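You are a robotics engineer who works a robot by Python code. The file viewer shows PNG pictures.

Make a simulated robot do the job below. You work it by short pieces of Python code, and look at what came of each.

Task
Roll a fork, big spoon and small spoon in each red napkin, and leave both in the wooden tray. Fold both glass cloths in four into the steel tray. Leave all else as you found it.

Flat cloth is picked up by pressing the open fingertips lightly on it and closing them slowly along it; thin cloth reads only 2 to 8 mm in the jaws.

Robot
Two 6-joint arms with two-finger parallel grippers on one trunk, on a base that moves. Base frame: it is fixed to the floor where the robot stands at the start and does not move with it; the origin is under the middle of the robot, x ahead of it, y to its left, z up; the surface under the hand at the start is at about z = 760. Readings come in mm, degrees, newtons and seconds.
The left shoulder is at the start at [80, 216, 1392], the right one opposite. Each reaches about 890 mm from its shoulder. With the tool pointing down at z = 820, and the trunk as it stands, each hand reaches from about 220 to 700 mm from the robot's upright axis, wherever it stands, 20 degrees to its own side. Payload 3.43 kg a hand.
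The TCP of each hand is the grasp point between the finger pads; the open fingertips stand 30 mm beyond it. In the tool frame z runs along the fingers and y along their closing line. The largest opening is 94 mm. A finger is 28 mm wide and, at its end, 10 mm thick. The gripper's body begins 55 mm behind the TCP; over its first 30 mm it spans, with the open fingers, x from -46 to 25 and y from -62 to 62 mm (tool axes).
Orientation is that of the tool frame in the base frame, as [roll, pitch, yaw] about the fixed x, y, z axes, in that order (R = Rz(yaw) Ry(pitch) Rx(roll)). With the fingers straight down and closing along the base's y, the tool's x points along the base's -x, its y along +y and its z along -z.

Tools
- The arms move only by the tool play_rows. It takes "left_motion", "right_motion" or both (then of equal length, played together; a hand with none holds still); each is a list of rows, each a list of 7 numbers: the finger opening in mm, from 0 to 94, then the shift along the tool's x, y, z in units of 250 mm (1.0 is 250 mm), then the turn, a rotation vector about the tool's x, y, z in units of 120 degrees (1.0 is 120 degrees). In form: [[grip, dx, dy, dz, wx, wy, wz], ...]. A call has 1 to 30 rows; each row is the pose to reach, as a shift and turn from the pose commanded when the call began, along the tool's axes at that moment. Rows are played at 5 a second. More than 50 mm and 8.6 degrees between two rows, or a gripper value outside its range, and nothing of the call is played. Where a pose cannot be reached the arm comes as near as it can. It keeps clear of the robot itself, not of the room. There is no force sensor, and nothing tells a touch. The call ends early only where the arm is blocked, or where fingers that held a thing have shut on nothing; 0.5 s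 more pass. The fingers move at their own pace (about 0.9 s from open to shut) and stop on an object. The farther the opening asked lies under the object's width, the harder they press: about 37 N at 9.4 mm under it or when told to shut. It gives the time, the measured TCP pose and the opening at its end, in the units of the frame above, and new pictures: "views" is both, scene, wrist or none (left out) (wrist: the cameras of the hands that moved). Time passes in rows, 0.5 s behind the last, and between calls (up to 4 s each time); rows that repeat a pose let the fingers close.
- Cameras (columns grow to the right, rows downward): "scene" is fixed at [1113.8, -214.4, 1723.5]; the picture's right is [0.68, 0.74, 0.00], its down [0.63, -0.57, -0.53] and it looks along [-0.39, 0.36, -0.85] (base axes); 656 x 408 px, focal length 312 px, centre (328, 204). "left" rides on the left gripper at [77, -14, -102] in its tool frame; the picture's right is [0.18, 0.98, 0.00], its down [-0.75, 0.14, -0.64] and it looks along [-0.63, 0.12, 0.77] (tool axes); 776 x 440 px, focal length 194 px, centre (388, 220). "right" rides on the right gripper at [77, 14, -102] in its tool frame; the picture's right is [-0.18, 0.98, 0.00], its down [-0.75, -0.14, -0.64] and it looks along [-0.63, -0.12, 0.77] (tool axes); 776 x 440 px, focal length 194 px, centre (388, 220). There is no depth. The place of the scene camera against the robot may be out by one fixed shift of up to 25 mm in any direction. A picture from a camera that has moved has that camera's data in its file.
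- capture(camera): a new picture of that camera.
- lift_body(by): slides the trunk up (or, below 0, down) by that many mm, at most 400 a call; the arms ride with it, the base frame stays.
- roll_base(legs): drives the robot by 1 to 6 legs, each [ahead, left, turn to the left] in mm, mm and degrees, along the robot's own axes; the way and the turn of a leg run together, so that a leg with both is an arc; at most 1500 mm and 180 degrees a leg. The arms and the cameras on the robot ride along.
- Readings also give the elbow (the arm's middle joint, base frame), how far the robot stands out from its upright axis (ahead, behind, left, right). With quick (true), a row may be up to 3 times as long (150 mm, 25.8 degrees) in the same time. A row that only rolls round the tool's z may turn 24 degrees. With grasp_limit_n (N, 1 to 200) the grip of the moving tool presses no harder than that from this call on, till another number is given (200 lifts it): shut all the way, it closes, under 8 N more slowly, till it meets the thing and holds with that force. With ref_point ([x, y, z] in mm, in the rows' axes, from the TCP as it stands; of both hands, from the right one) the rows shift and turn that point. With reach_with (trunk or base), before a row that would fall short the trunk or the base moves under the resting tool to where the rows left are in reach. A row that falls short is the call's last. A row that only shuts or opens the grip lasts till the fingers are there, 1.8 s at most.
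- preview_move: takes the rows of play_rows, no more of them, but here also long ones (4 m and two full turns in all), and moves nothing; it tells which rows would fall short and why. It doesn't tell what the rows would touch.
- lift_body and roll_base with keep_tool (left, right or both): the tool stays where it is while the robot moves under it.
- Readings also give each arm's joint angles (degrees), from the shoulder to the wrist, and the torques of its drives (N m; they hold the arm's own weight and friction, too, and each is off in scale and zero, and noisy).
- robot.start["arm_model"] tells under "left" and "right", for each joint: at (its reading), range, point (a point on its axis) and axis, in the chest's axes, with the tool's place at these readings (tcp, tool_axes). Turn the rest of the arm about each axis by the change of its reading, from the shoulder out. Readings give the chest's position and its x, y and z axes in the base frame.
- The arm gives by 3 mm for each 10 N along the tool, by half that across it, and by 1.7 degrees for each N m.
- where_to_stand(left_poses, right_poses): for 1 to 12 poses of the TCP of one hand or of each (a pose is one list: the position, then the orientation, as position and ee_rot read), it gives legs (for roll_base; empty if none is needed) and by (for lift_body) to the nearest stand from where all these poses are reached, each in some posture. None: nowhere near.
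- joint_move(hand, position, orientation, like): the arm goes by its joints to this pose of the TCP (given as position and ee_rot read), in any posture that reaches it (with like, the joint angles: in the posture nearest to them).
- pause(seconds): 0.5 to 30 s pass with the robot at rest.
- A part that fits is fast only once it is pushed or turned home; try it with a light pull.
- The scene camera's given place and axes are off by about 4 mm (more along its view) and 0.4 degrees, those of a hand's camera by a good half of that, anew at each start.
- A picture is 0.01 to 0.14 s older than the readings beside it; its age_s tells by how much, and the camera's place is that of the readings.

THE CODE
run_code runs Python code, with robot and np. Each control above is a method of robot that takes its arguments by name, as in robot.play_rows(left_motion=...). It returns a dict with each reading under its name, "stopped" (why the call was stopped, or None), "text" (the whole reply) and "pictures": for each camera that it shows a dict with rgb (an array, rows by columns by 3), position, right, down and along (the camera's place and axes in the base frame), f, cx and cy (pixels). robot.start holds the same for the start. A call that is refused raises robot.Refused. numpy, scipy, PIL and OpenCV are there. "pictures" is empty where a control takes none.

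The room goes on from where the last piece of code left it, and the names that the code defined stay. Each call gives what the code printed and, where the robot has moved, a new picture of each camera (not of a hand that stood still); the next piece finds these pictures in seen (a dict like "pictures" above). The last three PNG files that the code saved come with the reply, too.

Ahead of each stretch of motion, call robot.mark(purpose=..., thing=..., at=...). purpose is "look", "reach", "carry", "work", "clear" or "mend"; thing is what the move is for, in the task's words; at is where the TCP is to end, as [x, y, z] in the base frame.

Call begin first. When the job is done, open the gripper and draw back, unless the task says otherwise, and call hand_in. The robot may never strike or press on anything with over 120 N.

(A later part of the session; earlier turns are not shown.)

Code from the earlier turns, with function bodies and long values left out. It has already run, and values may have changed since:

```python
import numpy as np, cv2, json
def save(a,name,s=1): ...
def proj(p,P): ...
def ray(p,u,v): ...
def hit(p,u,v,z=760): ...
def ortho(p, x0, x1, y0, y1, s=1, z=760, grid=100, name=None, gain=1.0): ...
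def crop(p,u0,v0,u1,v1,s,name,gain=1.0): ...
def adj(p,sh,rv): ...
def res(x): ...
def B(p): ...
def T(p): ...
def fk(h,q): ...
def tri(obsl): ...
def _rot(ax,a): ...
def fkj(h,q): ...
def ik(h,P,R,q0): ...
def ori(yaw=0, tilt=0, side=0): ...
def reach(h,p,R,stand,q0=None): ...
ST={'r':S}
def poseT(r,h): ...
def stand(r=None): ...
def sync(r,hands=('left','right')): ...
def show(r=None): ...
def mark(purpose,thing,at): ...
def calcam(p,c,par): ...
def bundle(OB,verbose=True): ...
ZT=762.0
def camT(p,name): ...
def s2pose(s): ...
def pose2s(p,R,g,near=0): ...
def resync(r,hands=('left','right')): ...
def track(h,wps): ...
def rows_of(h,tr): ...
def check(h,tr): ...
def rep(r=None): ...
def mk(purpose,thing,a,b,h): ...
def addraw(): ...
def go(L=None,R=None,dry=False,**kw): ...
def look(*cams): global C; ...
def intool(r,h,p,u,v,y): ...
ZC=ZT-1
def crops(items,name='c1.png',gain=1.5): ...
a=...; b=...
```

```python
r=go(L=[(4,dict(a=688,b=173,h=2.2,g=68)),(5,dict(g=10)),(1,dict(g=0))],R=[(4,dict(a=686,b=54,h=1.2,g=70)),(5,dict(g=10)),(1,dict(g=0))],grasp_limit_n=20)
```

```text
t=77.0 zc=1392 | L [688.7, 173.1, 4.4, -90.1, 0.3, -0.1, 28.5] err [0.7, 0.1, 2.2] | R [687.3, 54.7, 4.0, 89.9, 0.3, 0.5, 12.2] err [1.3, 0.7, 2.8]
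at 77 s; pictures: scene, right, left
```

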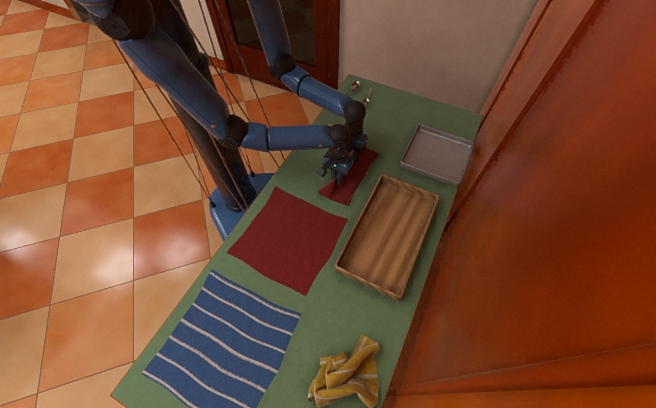

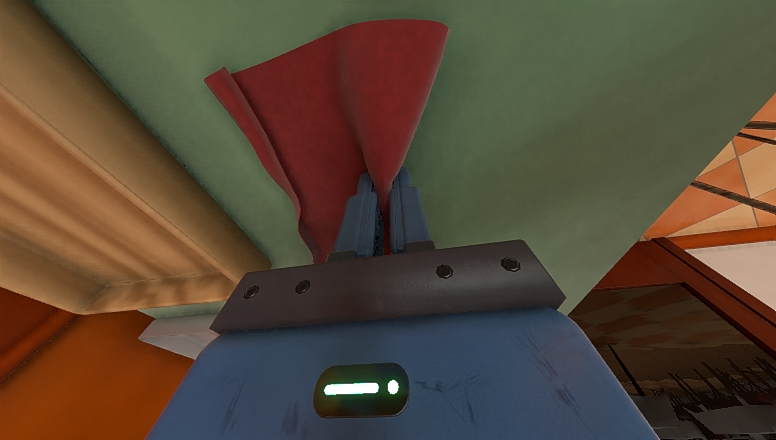

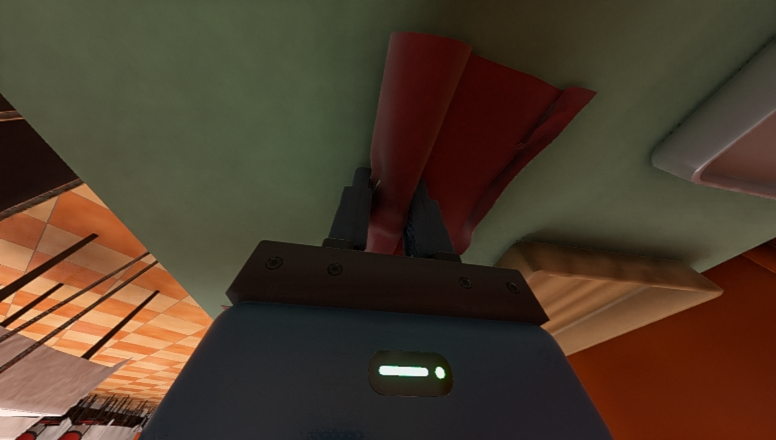

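```python
mk('work','red napkin with cutlery',735,173,70)
W=[(3,dict(a=692,h=35,tilt=15)),(10,dict(a=735,h=78,tilt=88))]
r=go(L=W,R=W)
```

```text
t=80.5 zc=1392 | L [736.3, 173.4, 76.1, -86.8, 87.7, 3.5, 12.2] err [1.3, 0.4, -1.9] | R [735.9, 54.8, 79.5, 91.0, 88.2, 1.9, 11.8] err [0.9, 0.8, 1.5]
at 81 s; pictures: scene, right, left
```

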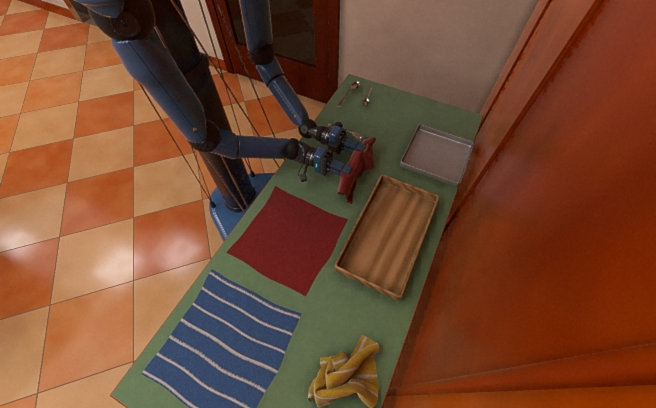

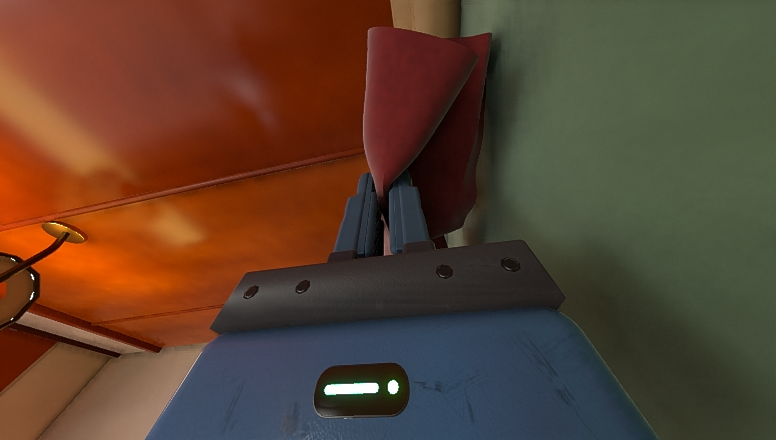

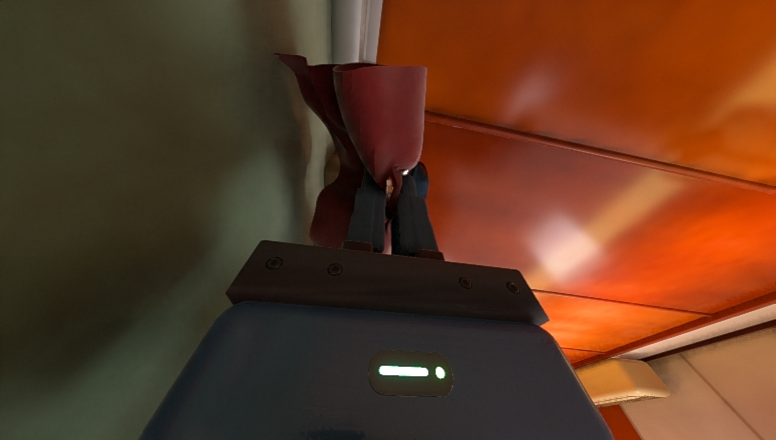

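```python
look()
crops([(C['left'],265,40,445,270,3),(C['right'],330,15,510,270,3),(C['scene'],315,125,395,215,8)],gain=1.9)
```

```text
at 81 s; pictures: c1.png
```

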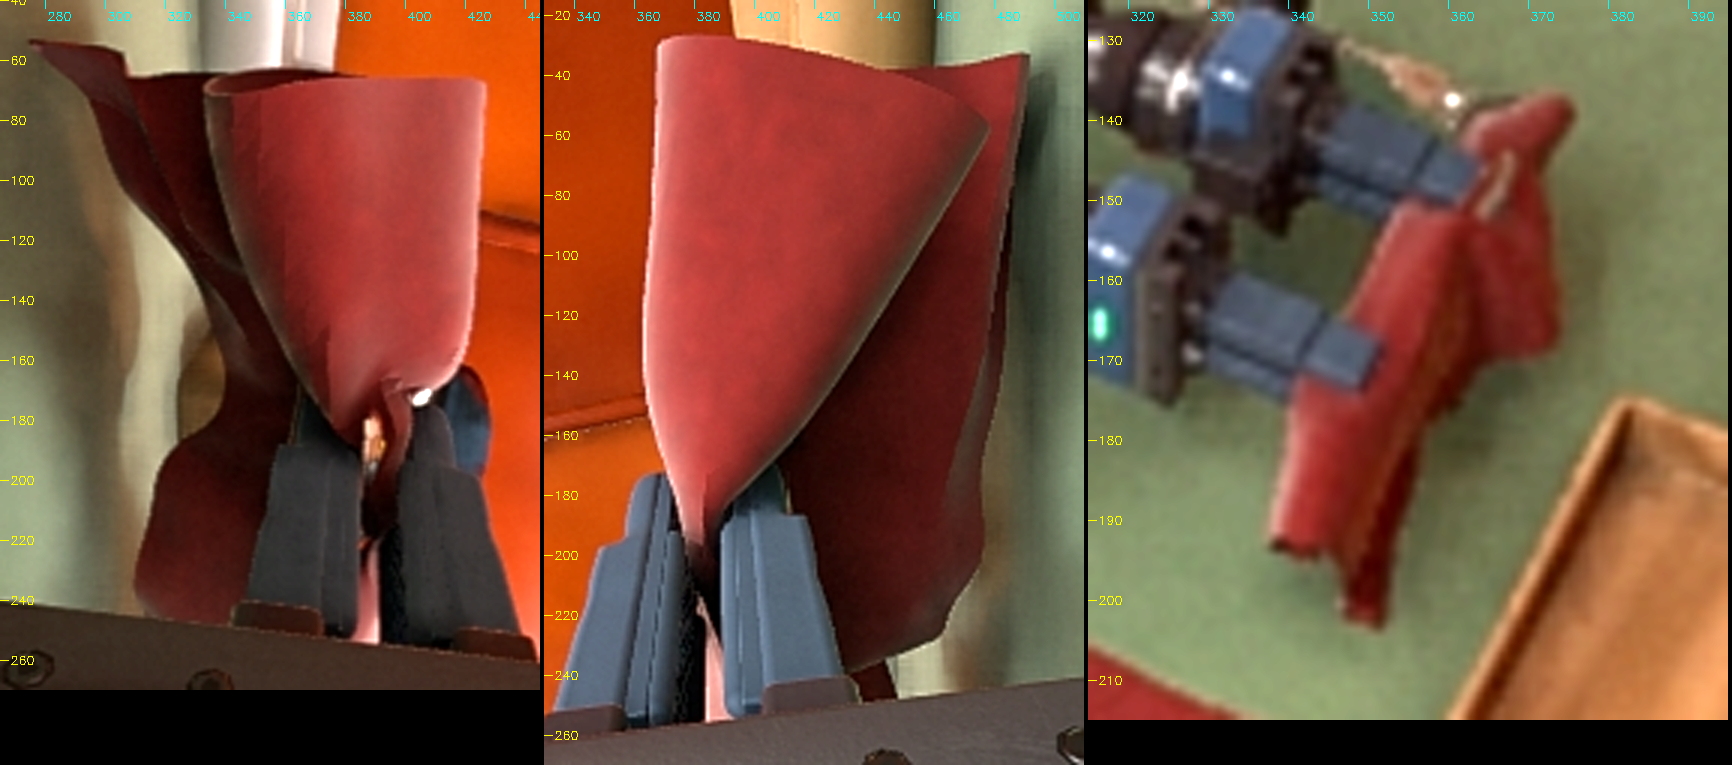

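```python
X,e=tri([(C['left'],422,178),(C['scene'],366,147.5)]); print(X-[0,0,ZT],e)
for h in('left','right'):
    P,R=poseT(ST['r'],h); print(h,'tip',P+30*R[:,2]-[0,0,ZT],'cam',C[h]['position']-[0,0,ZT])
crops([(C['left'],350,140,450,240,8),(C['scene'],345,132,380,170,21)],gain=2.2)
```

```text
[742.46 177.77  99.93] [array([-3.2,  2.7]), array([ 0.5, -0.8])]
left tip [736.33 173.4   76.1 ] cam [601.38 248.06  66.4 ]
right tip [735.95  54.76  79.46] cam [606.25 -21.3   68.11]
at 81 s; pictures: c1.png
```

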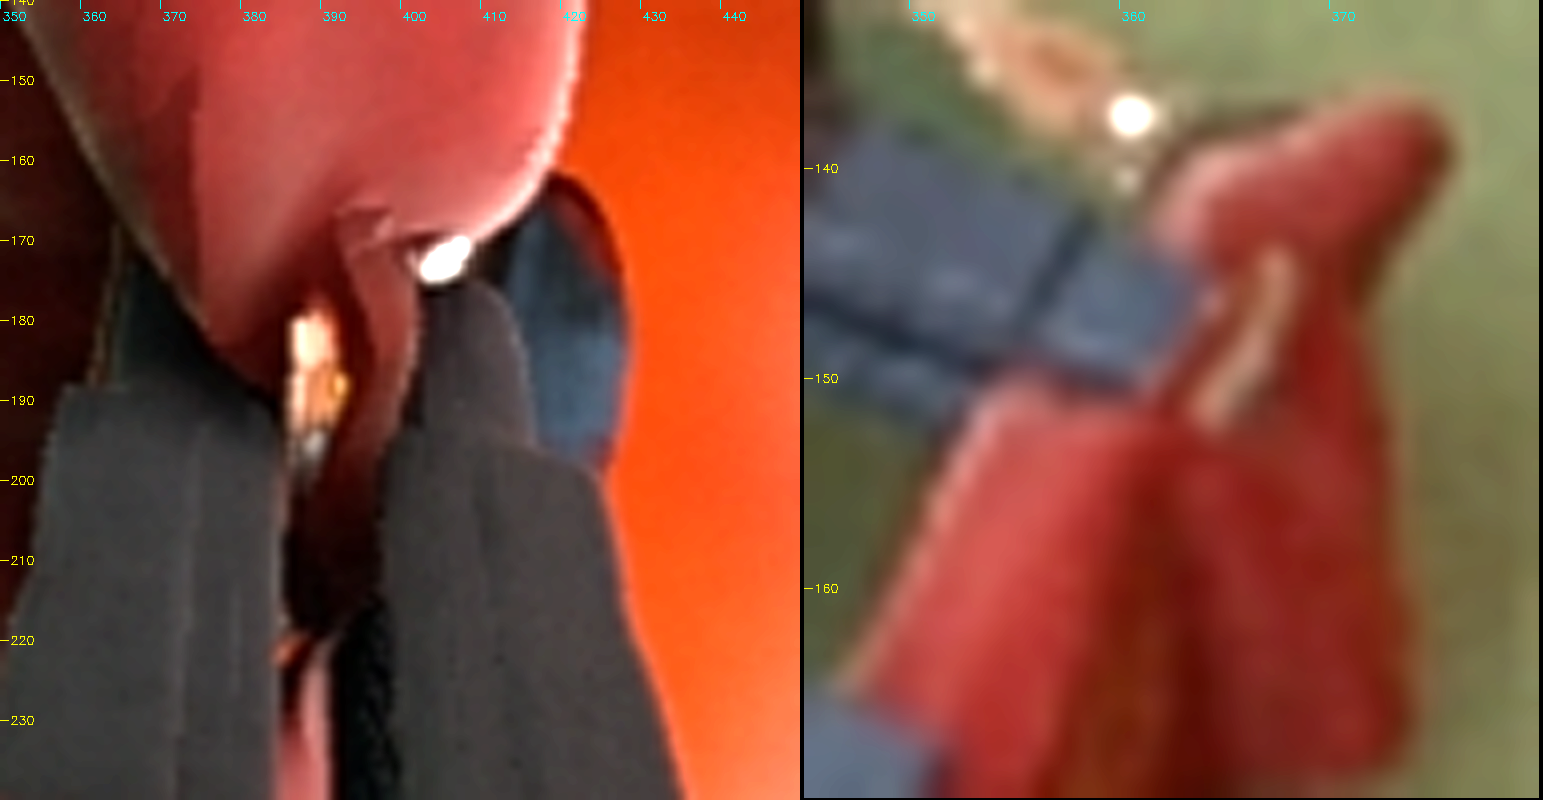

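```python
mk('mend','red napkin with cutlery',735,173,88)
r=go(L=[(4,dict(g=48,h=92)),(1,{})])
look('left','scene','right')
crops([(C['left'],265,40,465,270,3),(C['scene'],335,125,385,205,9)],gain=1.9)
```

```text
t=82.3 zc=1392 | L [735.4, 172.9, 91.7, -92.2, 88.2, -2.1, 48.5] err [0.4, -0.1, -0.3] | R [736.0, 54.2, 77.4, 85.4, 87.9, -4.7, 6.3] err [1.0, 0.2, -0.6]
at 83 s; pictures: scene, right, left, c1.png
```

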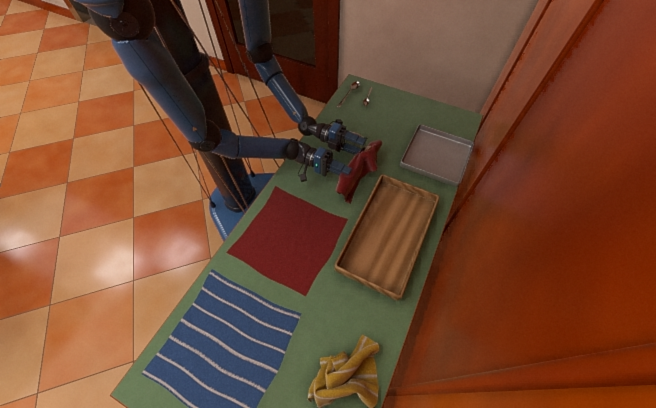

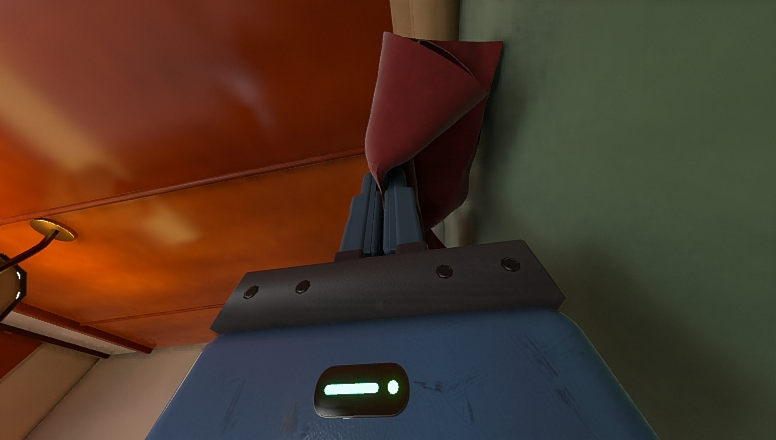

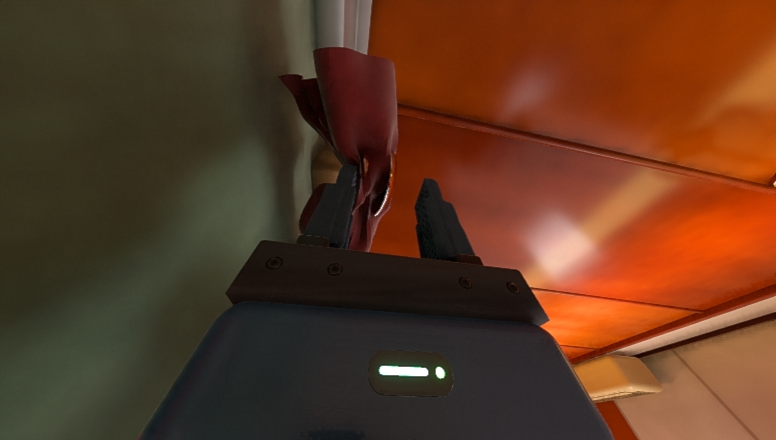

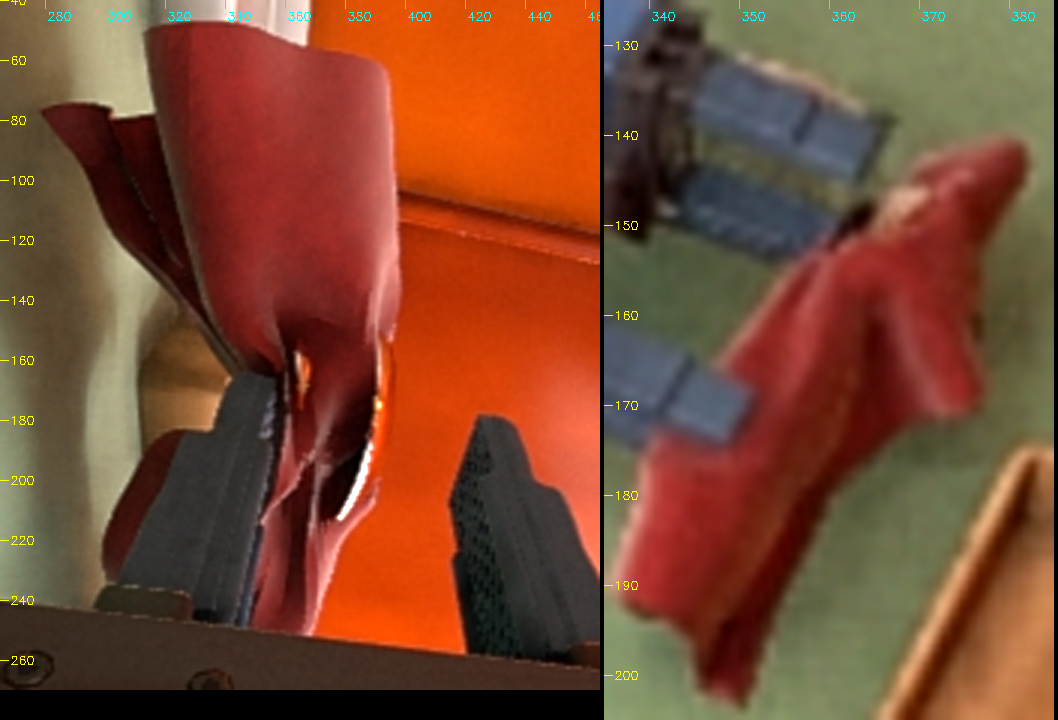

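```python
r=go(L=[(3,dict(a=722,h=66,tilt=80)),(5,dict(a=690,h=33,tilt=60))],R=[(3,dict(a=722,h=56,tilt=80)),(5,dict(a=690,h=19,tilt=60))])
r=go(L=[(1,{}),(2,dict(a=668,h=44)),(5,dict(a=670,b=190,h=75,tilt=22,g=70))],R=[(1,dict(g=34,h=27,a=696)),(2,dict(a=672,h=42)),(5,dict(a=670,b=40,h=75,tilt=22,g=70))])
look('left','scene','right')
crops([(C['left'],330,20,520,270,3),(C['right'],240,0,440,270,3),(C['scene'],305,125,385,215,8)],gain=1.8)
```

```text
t=85.0 zc=1392 | L [690.1, 172.6, 32.8, -90.1, 60.0, -0.0, 48.5] err [0.1, -0.4, -0.2] | R [690.6, 54.3, 18.3, 90.3, 60.1, 0.5, 6.3] err [0.6, 0.3, -0.7]
t=87.7 zc=1392 | L [670.8, 189.8, 74.8, -90.2, 21.9, -0.3, 69.9] err [0.8, -0.2, -0.2] | R [670.4, 40.1, 74.3, 90.1, 21.9, -0.1, 69.9] err [0.4, 0.1, -0.7]
at 88 s; pictures: scene, right, left, c1.png
```

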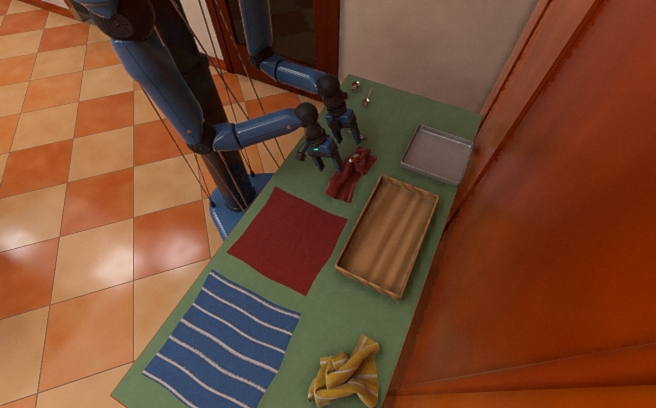

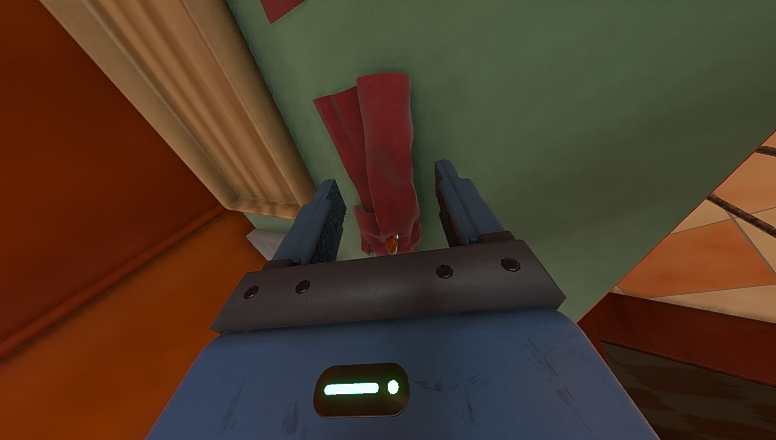

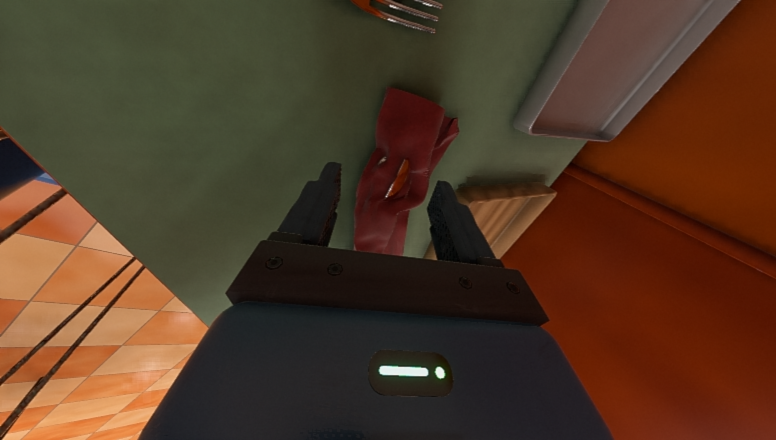

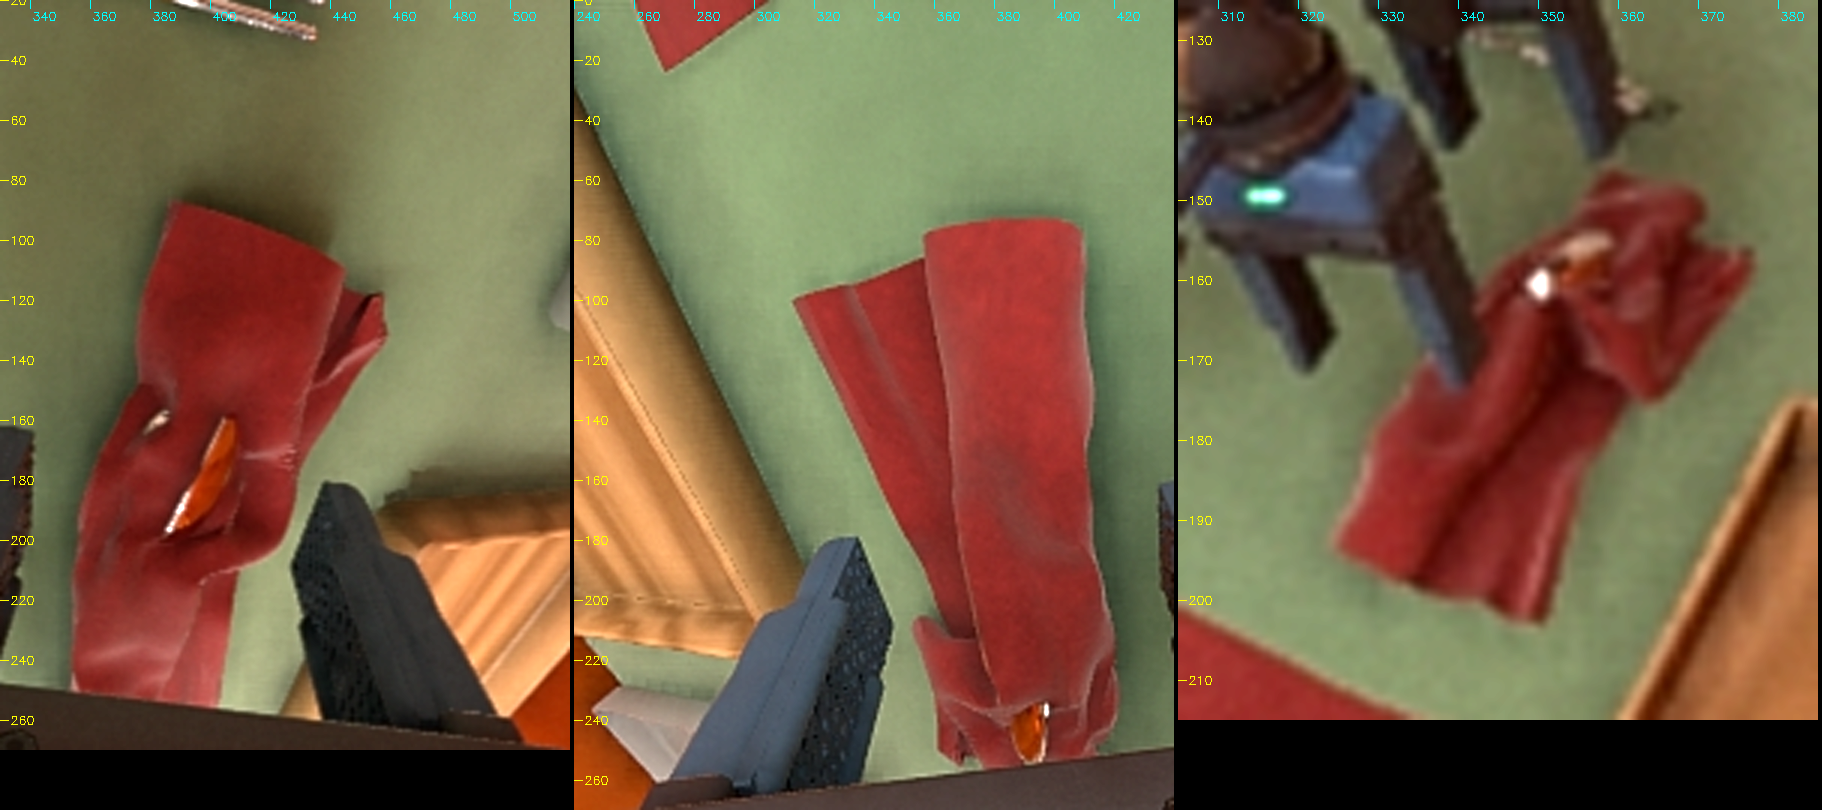

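```python
print(tri([(C['left'],400,175),(C['right'],393,243),(C['scene'],354,157.5)]))
a=ortho(C['left'],650,810,100,280,4,z=ZC+15,grid=20,gain=1.9); b=ortho(C['right'],650,810,-50,200,4,z=ZC+15,grid=20,gain=1.7)
save(np.hstack([a,b]),'o1.png')
ortho(C['scene'],650,810,-50,280,3,z=ZC+10,grid=50,gain=1.9,name='o2.png');
```

```text
(array([706.19, 167.79, 788.2 ]), [array([-2. ,  1.5]), array([1.2, 2.6]), array([0.9, 0.9])])
at 88 s; pictures: o1.png, o2.png
```

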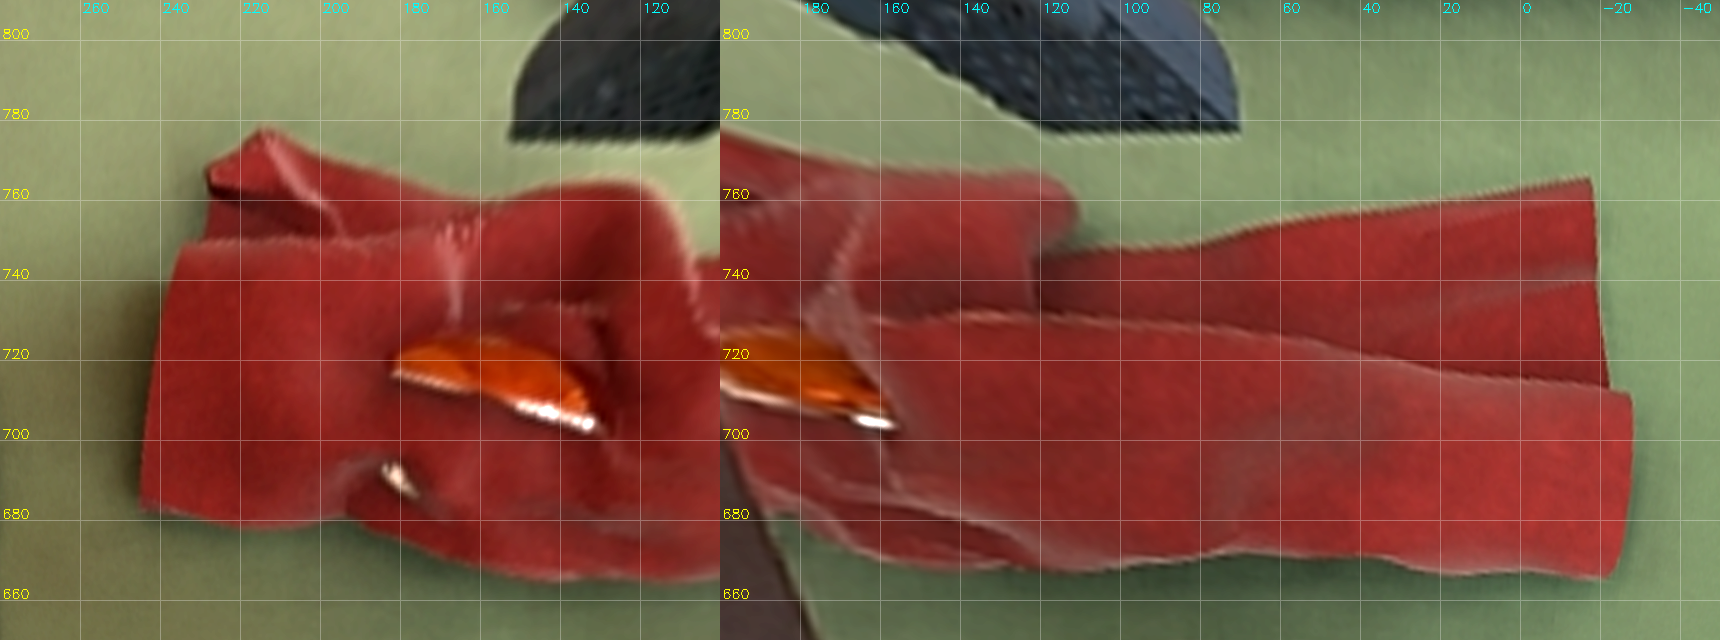

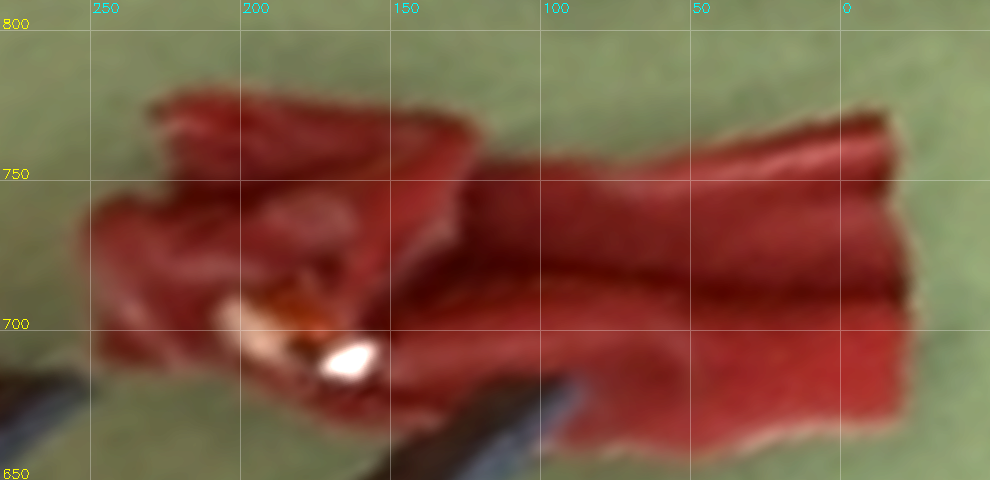

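```python
for o in([(C['left'],421,203),(C['right'],355,207),(C['scene'],364,174.5)],[(C['left'],432,206-30),(C['right'],360,236)],[(C['left'],385,198),(C['right'],397,235),(C['scene'],350,161)],[(C['left'],406,160),(C['scene'],358.5,154.5)],[(C['left'],457,119),(C['scene'],376.5,157)],[(C['right'],313,100),(C['scene'],350.5,202.5)]):
    X,e=tri(o); print((X-[0,0,ZT]).round(1),e)
crops([(C['left'],350,100,470,230,6),(C['right'],340,180,440,265,7)],gain=2.1)
```

```text
[763.8 117.6  12.7] [array([ 1.5, -0.9]), array([-0.5,  1.4]), array([-0.9,  0.6])]
[760.5 162.8  21.3] [array([2.6, 0.9]), array([ 2.1, -0.7])]
[695.8 142.7  29.5] [array([ 1.3, -0.2]), array([0.7, 0.9]), array([-0.3,  0.4])]
[710.6 188.7  28.8] [array([ 1.2, -0.6]), array([-0.3,  0.1])]
[774.1 226.6   7.6] [array([ 0.6, -0.3]), array([-0.1,  0.1])]
[770.7 -15.2   9.4] [array([-0.4,  2.3]), array([-0.4,  0.4])]
at 88 s; pictures: c1.png
```

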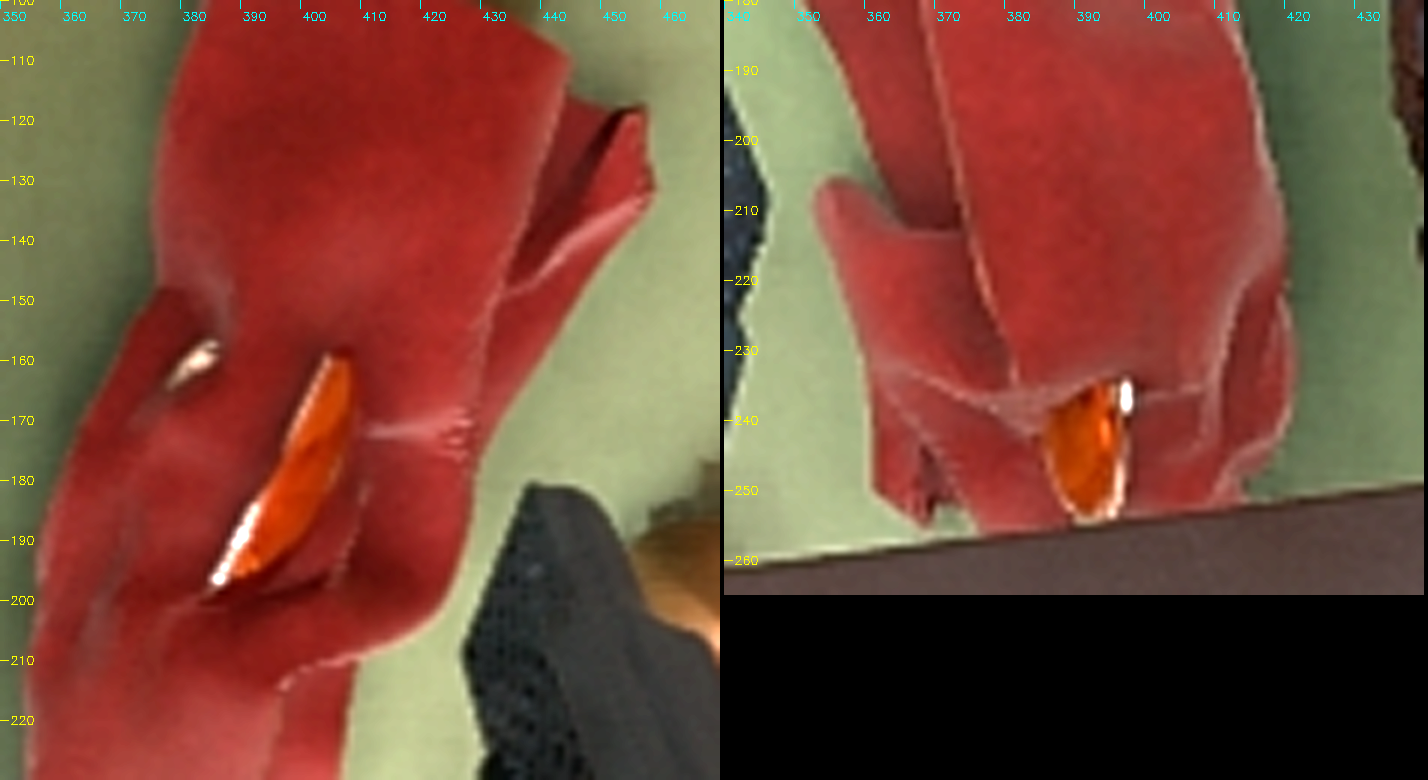

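```python
mk('mend','red napkin',762,212,0)
r=go(L=[(10,dict(a=762,b=212,h=42,yaw=-6,tilt=1,g=38)),(3,dict(a=763,h=-2,yaw=0,tilt=0)),(5,dict(g=0)),(1,{})],
     R=[(10,dict(a=754,b=6,h=42,tilt=1,g=42)),(3,dict(a=754,h=-2.6,tilt=0)),(5,dict(g=0)),(1,{})])
if min(r['left_grip_width'],r['right_grip_width'])>0.8:
    r=go(L=[(3,dict(a=745,b=220,h=55)),(5,dict(a=692,b=228,h=112))],R=[(3,dict(a=735,b=2,h=48)),(5,dict(a=682,b=-4,h=88))])
look('left','scene','right')
crops([(C['left'],230,30,470,270,3),(C['scene'],305,115,385,210,8)],gain=1.8)
```

```text
t=95.5 zc=1392 | L [762.8, 212.1, -1.0, 0.1, 0.1, -0.2, 2.2] err [-0.2, 0.1, 1.0] | R [754.4, 6.5, -1.1, 90.0, -0.1, -0.0, 2.2] err [0.4, 0.5, 1.5]
t=97.6 zc=1392 | L [692.3, 227.9, 111.7, 0.1, 0.0, -0.2, 2.2] err [0.3, -0.1, -0.3] | R [682.4, -4.1, 87.1, 90.0, -0.1, -0.0, 2.2] err [0.4, -0.1, -0.9]
at 98 s; pictures: scene, right, left, c1.png
```

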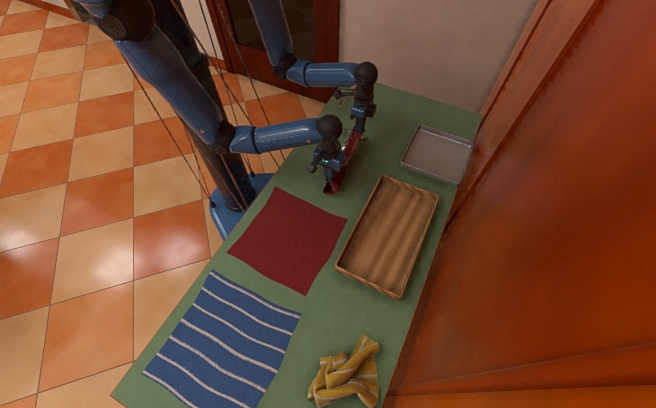

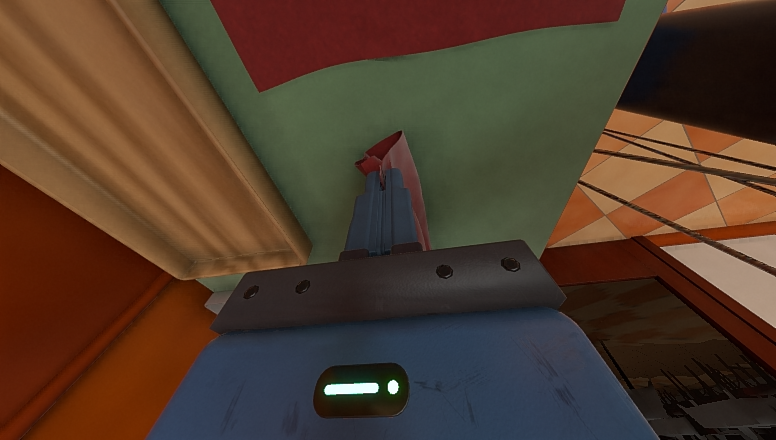

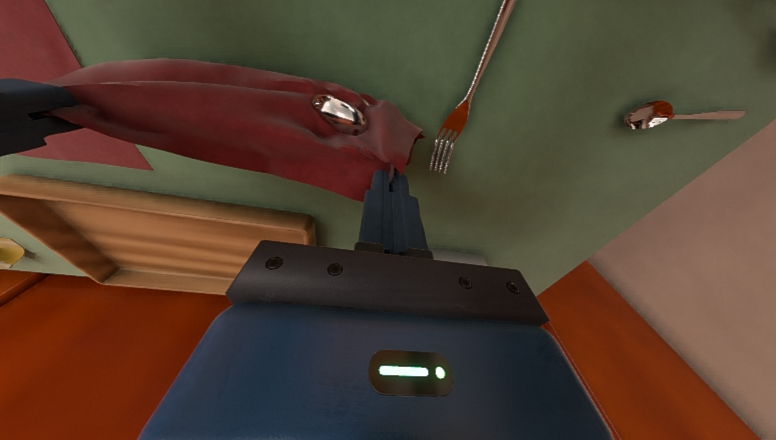

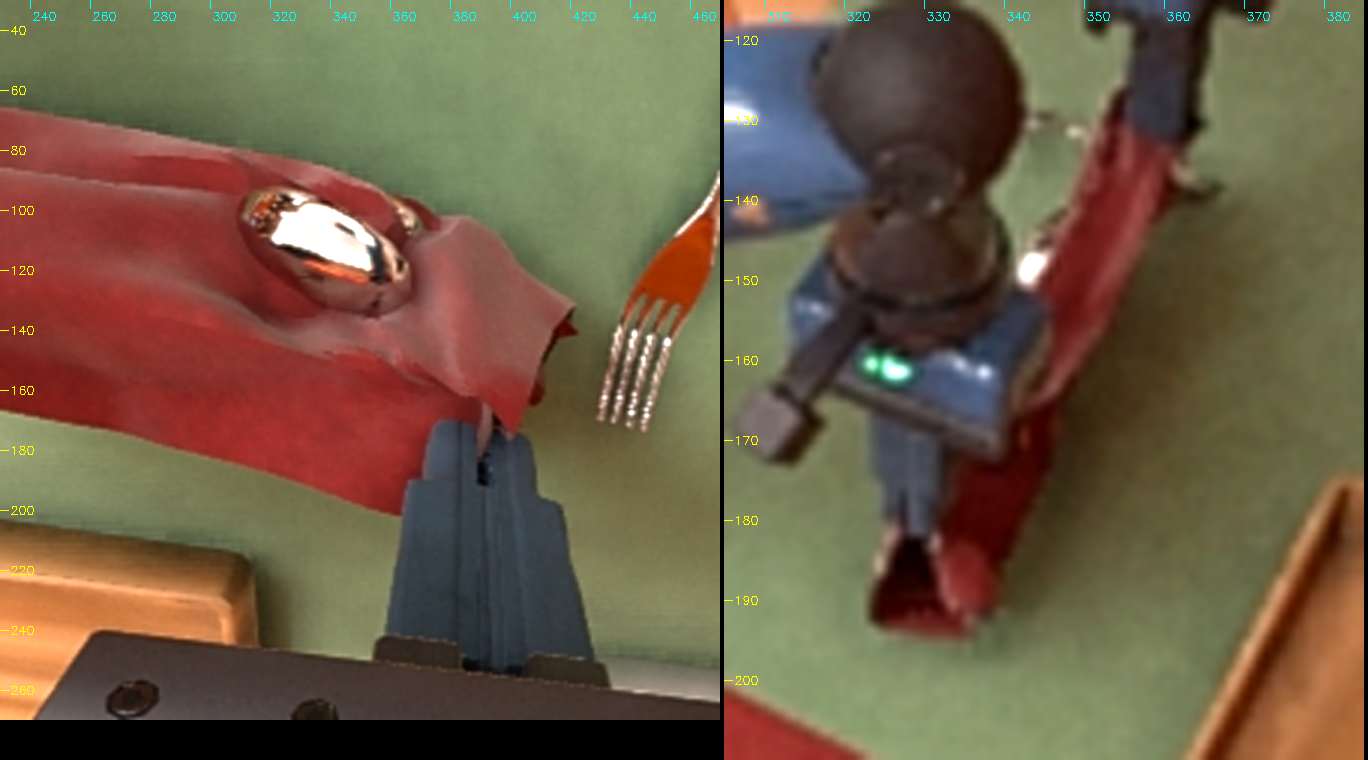

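```python
X,e=tri([(C['left'],340,112),(C['scene'],343.7,148)]); print(X-[0,0,ZT],e)
for uv in[(311,97),(366,124),(335,95),(340,134),(365,103)]: print(uv,hit(C['left'],*uv,X[2])-[0,0,ZT])
print(ST['r']['left_joint torques'],ST['r']['right_joint torques'])
crops([(C['left'],40,45,440,215,4)],gain=1.8)
crop(C['left'],290,70,430,180,9,'c2.png',1.7)
```

```text
[658.09 176.62  53.08] [array([-2.3, -5.5]), array([ 1.1, -0.1])]
(311, 97) [655.16 154.4   53.08]
(366, 124) [667.48 202.31  53.08]
(335, 95) [649.95 174.24  53.08]
(340, 134) [680.68 179.25  53.08]
(365, 103) [651.08 199.58  53.08]
[2.22, 11.2, 0.21, 9.06, 0.0, 0.09, 0.26] [0.56, 13.17, -0.68, 5.7, -0.01, -0.17, -0.06]
at 98 s; pictures: c1.png, c2.png
```

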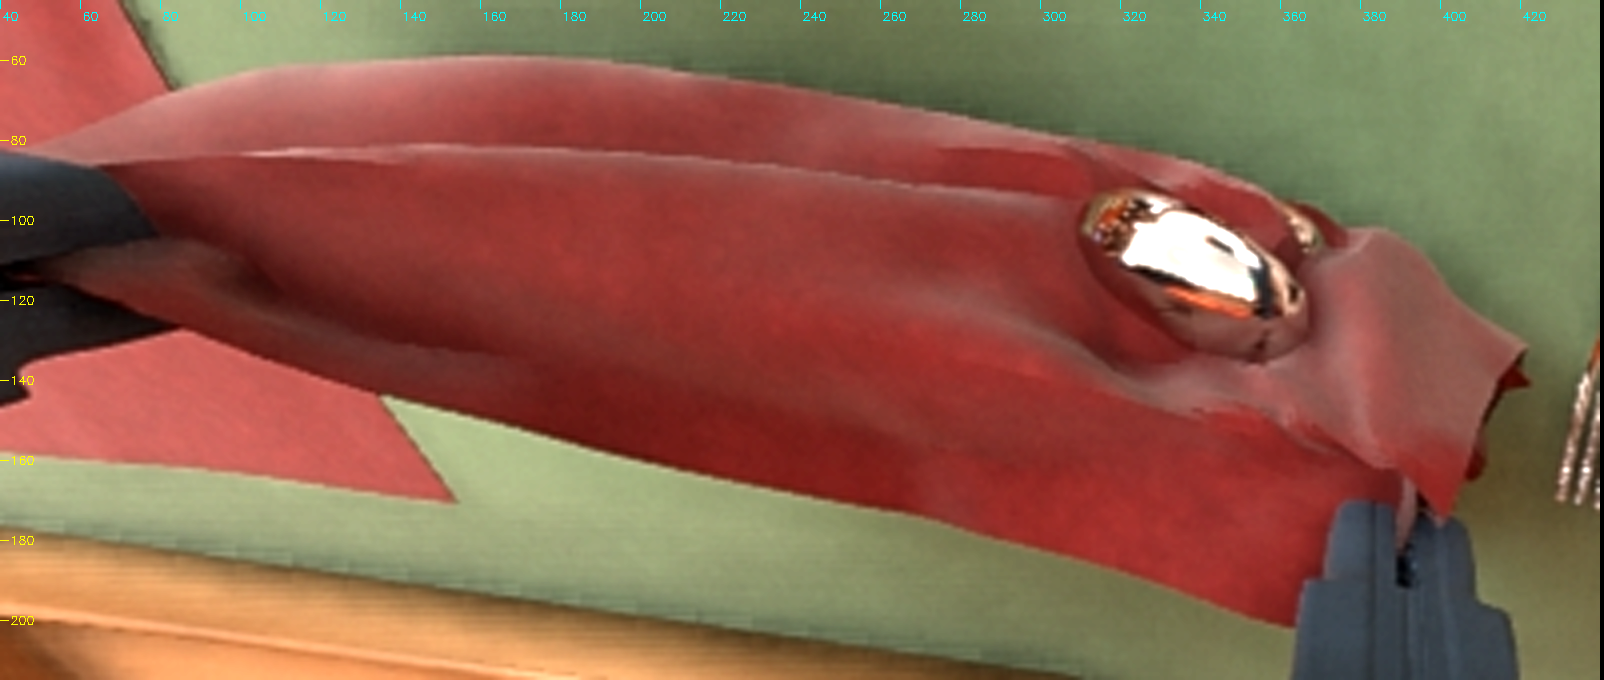

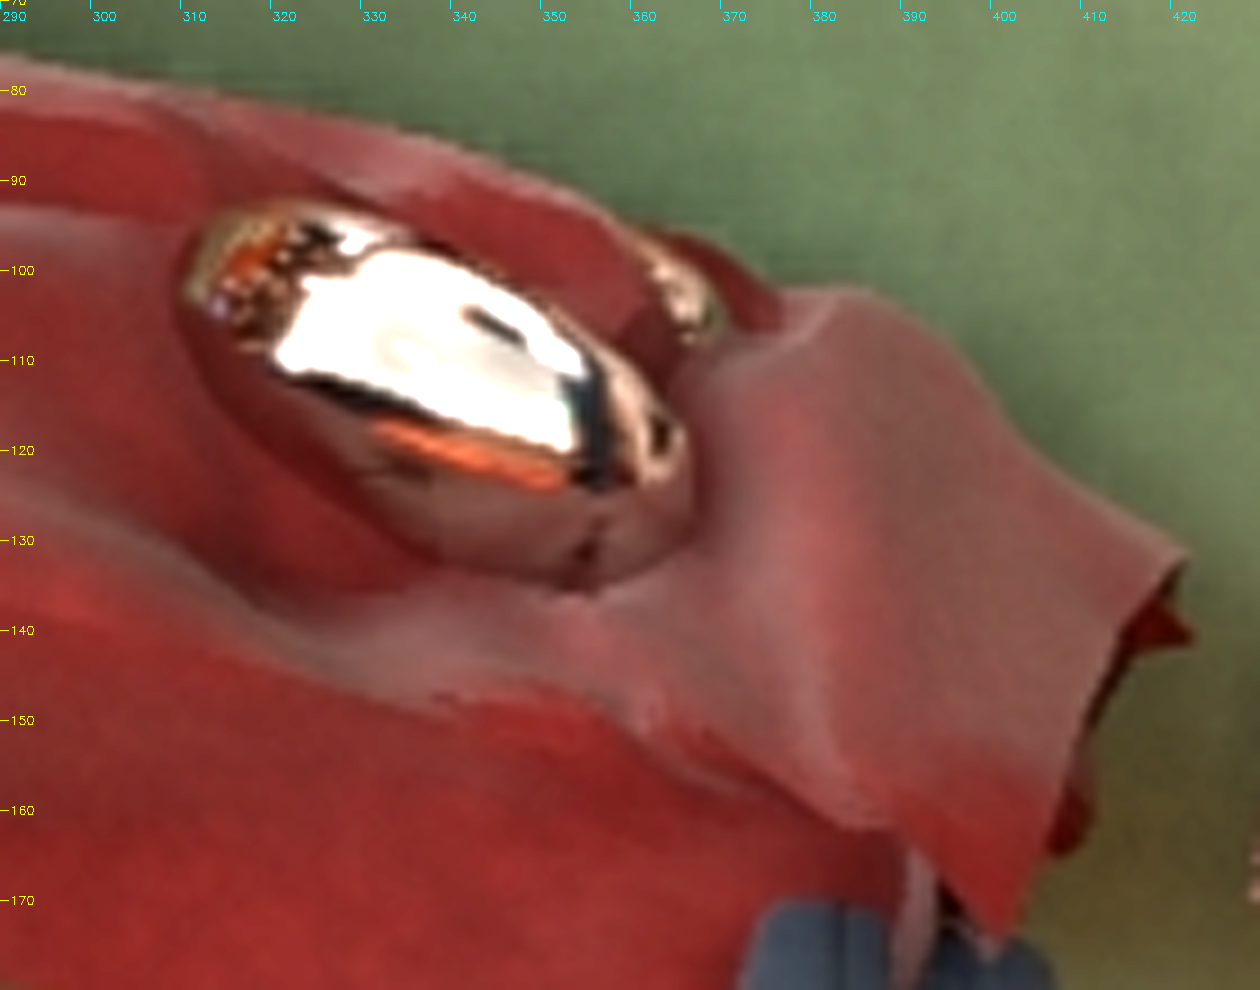

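```python
r=go(L=[(4,dict(a=745,b=222,h=55)),(3,dict(a=768,b=220,h=10)),(2,dict(g=34)),(1,{})],R=[(4,dict(a=735,b=-4,h=48)),(3,dict(a=756,b=-4,h=10))])
mk('mend','big spoon',705,175,50)
r=go(L=[(3,dict(h=55,a=762,yaw=-15)),(9,dict(a=706,b=182,h=70,yaw=-90,g=44))])
look('left','scene','right')
crops([(C['left'],300,60,500,270,4),(C['scene'],320,135,385,205,10)],gain=1.9)
```

```text
t=100.6 zc=1392 | L [768.4, 220.0, 9.6, 0.1, -0.0, -0.0, 34.4] err [0.4, 0.0, -0.4] | R [756.7, -3.6, 9.5, 90.0, -0.1, -0.0, 2.2] err [0.7, 0.4, -0.5]
t=104.0 zc=1392 | L [706.0, 182.0, 69.1, -90.2, 0.2, -0.0, 44.4] err [0.0, 0.0, -0.9] | R [756.7, -3.6, 9.5, 90.0, -0.1, -0.0, 2.2] err [0.7, 0.4, -0.5]
at 104 s; pictures: scene, right, left, c1.png
```

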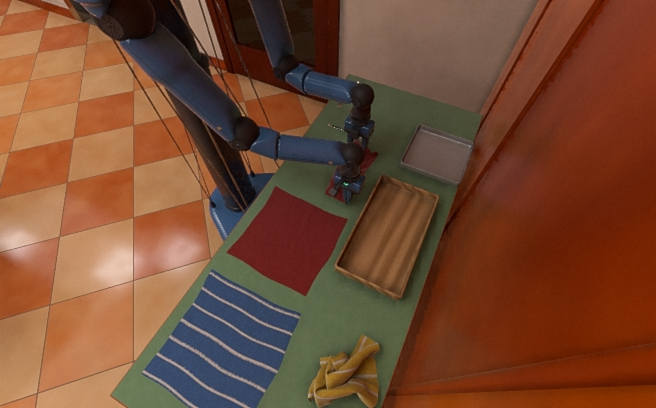

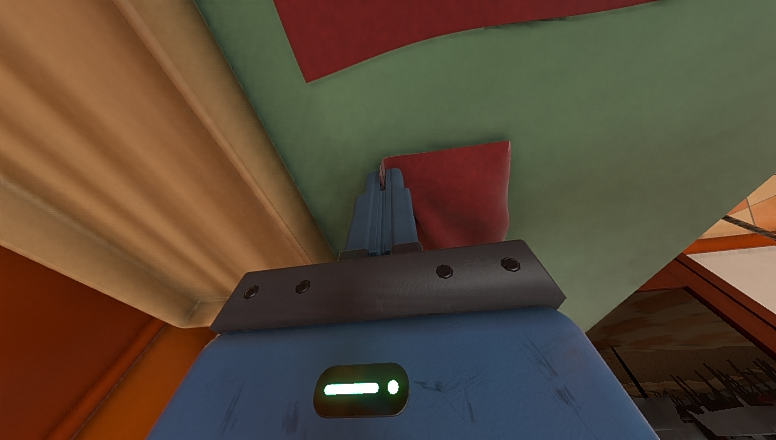

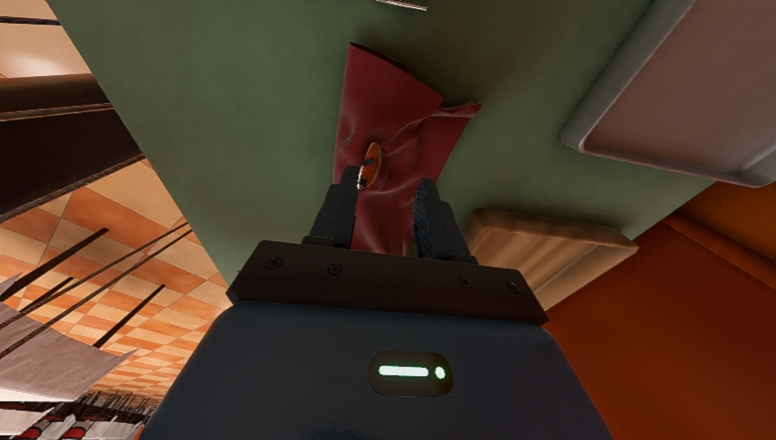

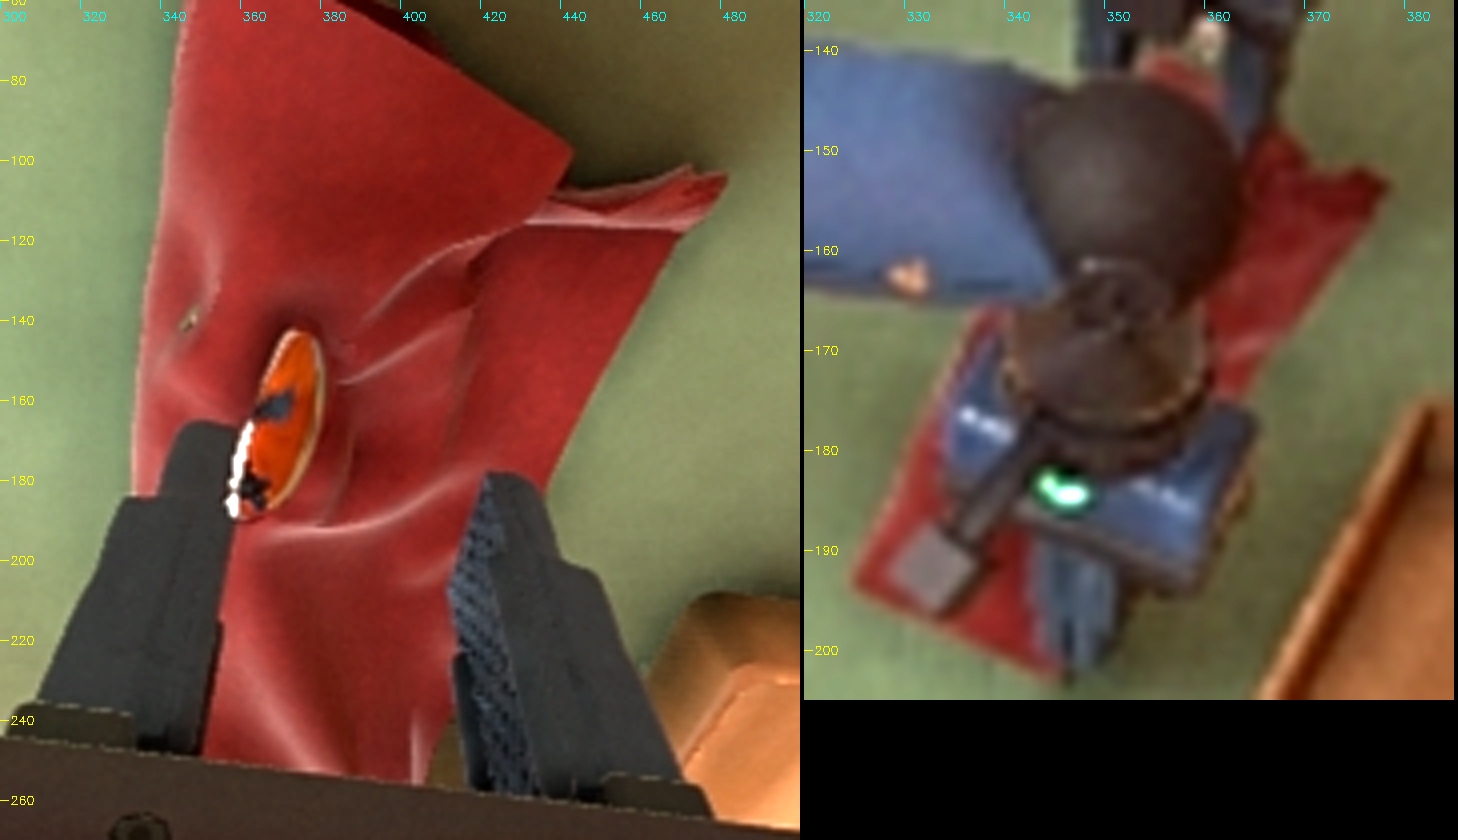

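```python
for uv in[(374,142),(359,190),(381,160),(362,166)]: print(uv,[(hit(C['left'],*uv,ZT+h)-[0,0,ZT]).round(1) for h in(22,30,38)])
print(C['left']['position']-[0,0,ZT])
```

```text
(374, 142) [array([690., 196.,  22.]), array([690. , 198.7,  30. ]), array([690. , 201.4,  38. ])]
(359, 190) [array([680.9, 143. ,  22. ]), array([681.3, 148. ,  30. ]), array([681.7, 153.1,  38. ])]
(381, 160) [array([699. , 180.3,  22. ]), array([698.6, 183.7,  30. ]), array([698.2, 187.1,  38. ])]
(362, 166) [array([681.5, 171. ,  22. ]), array([681.8, 174.8,  30. ]), array([682.2, 178.6,  38. ])]
[689.95 257.07 202.67]
at 104 s; pictures: none, as the robot has not moved
```

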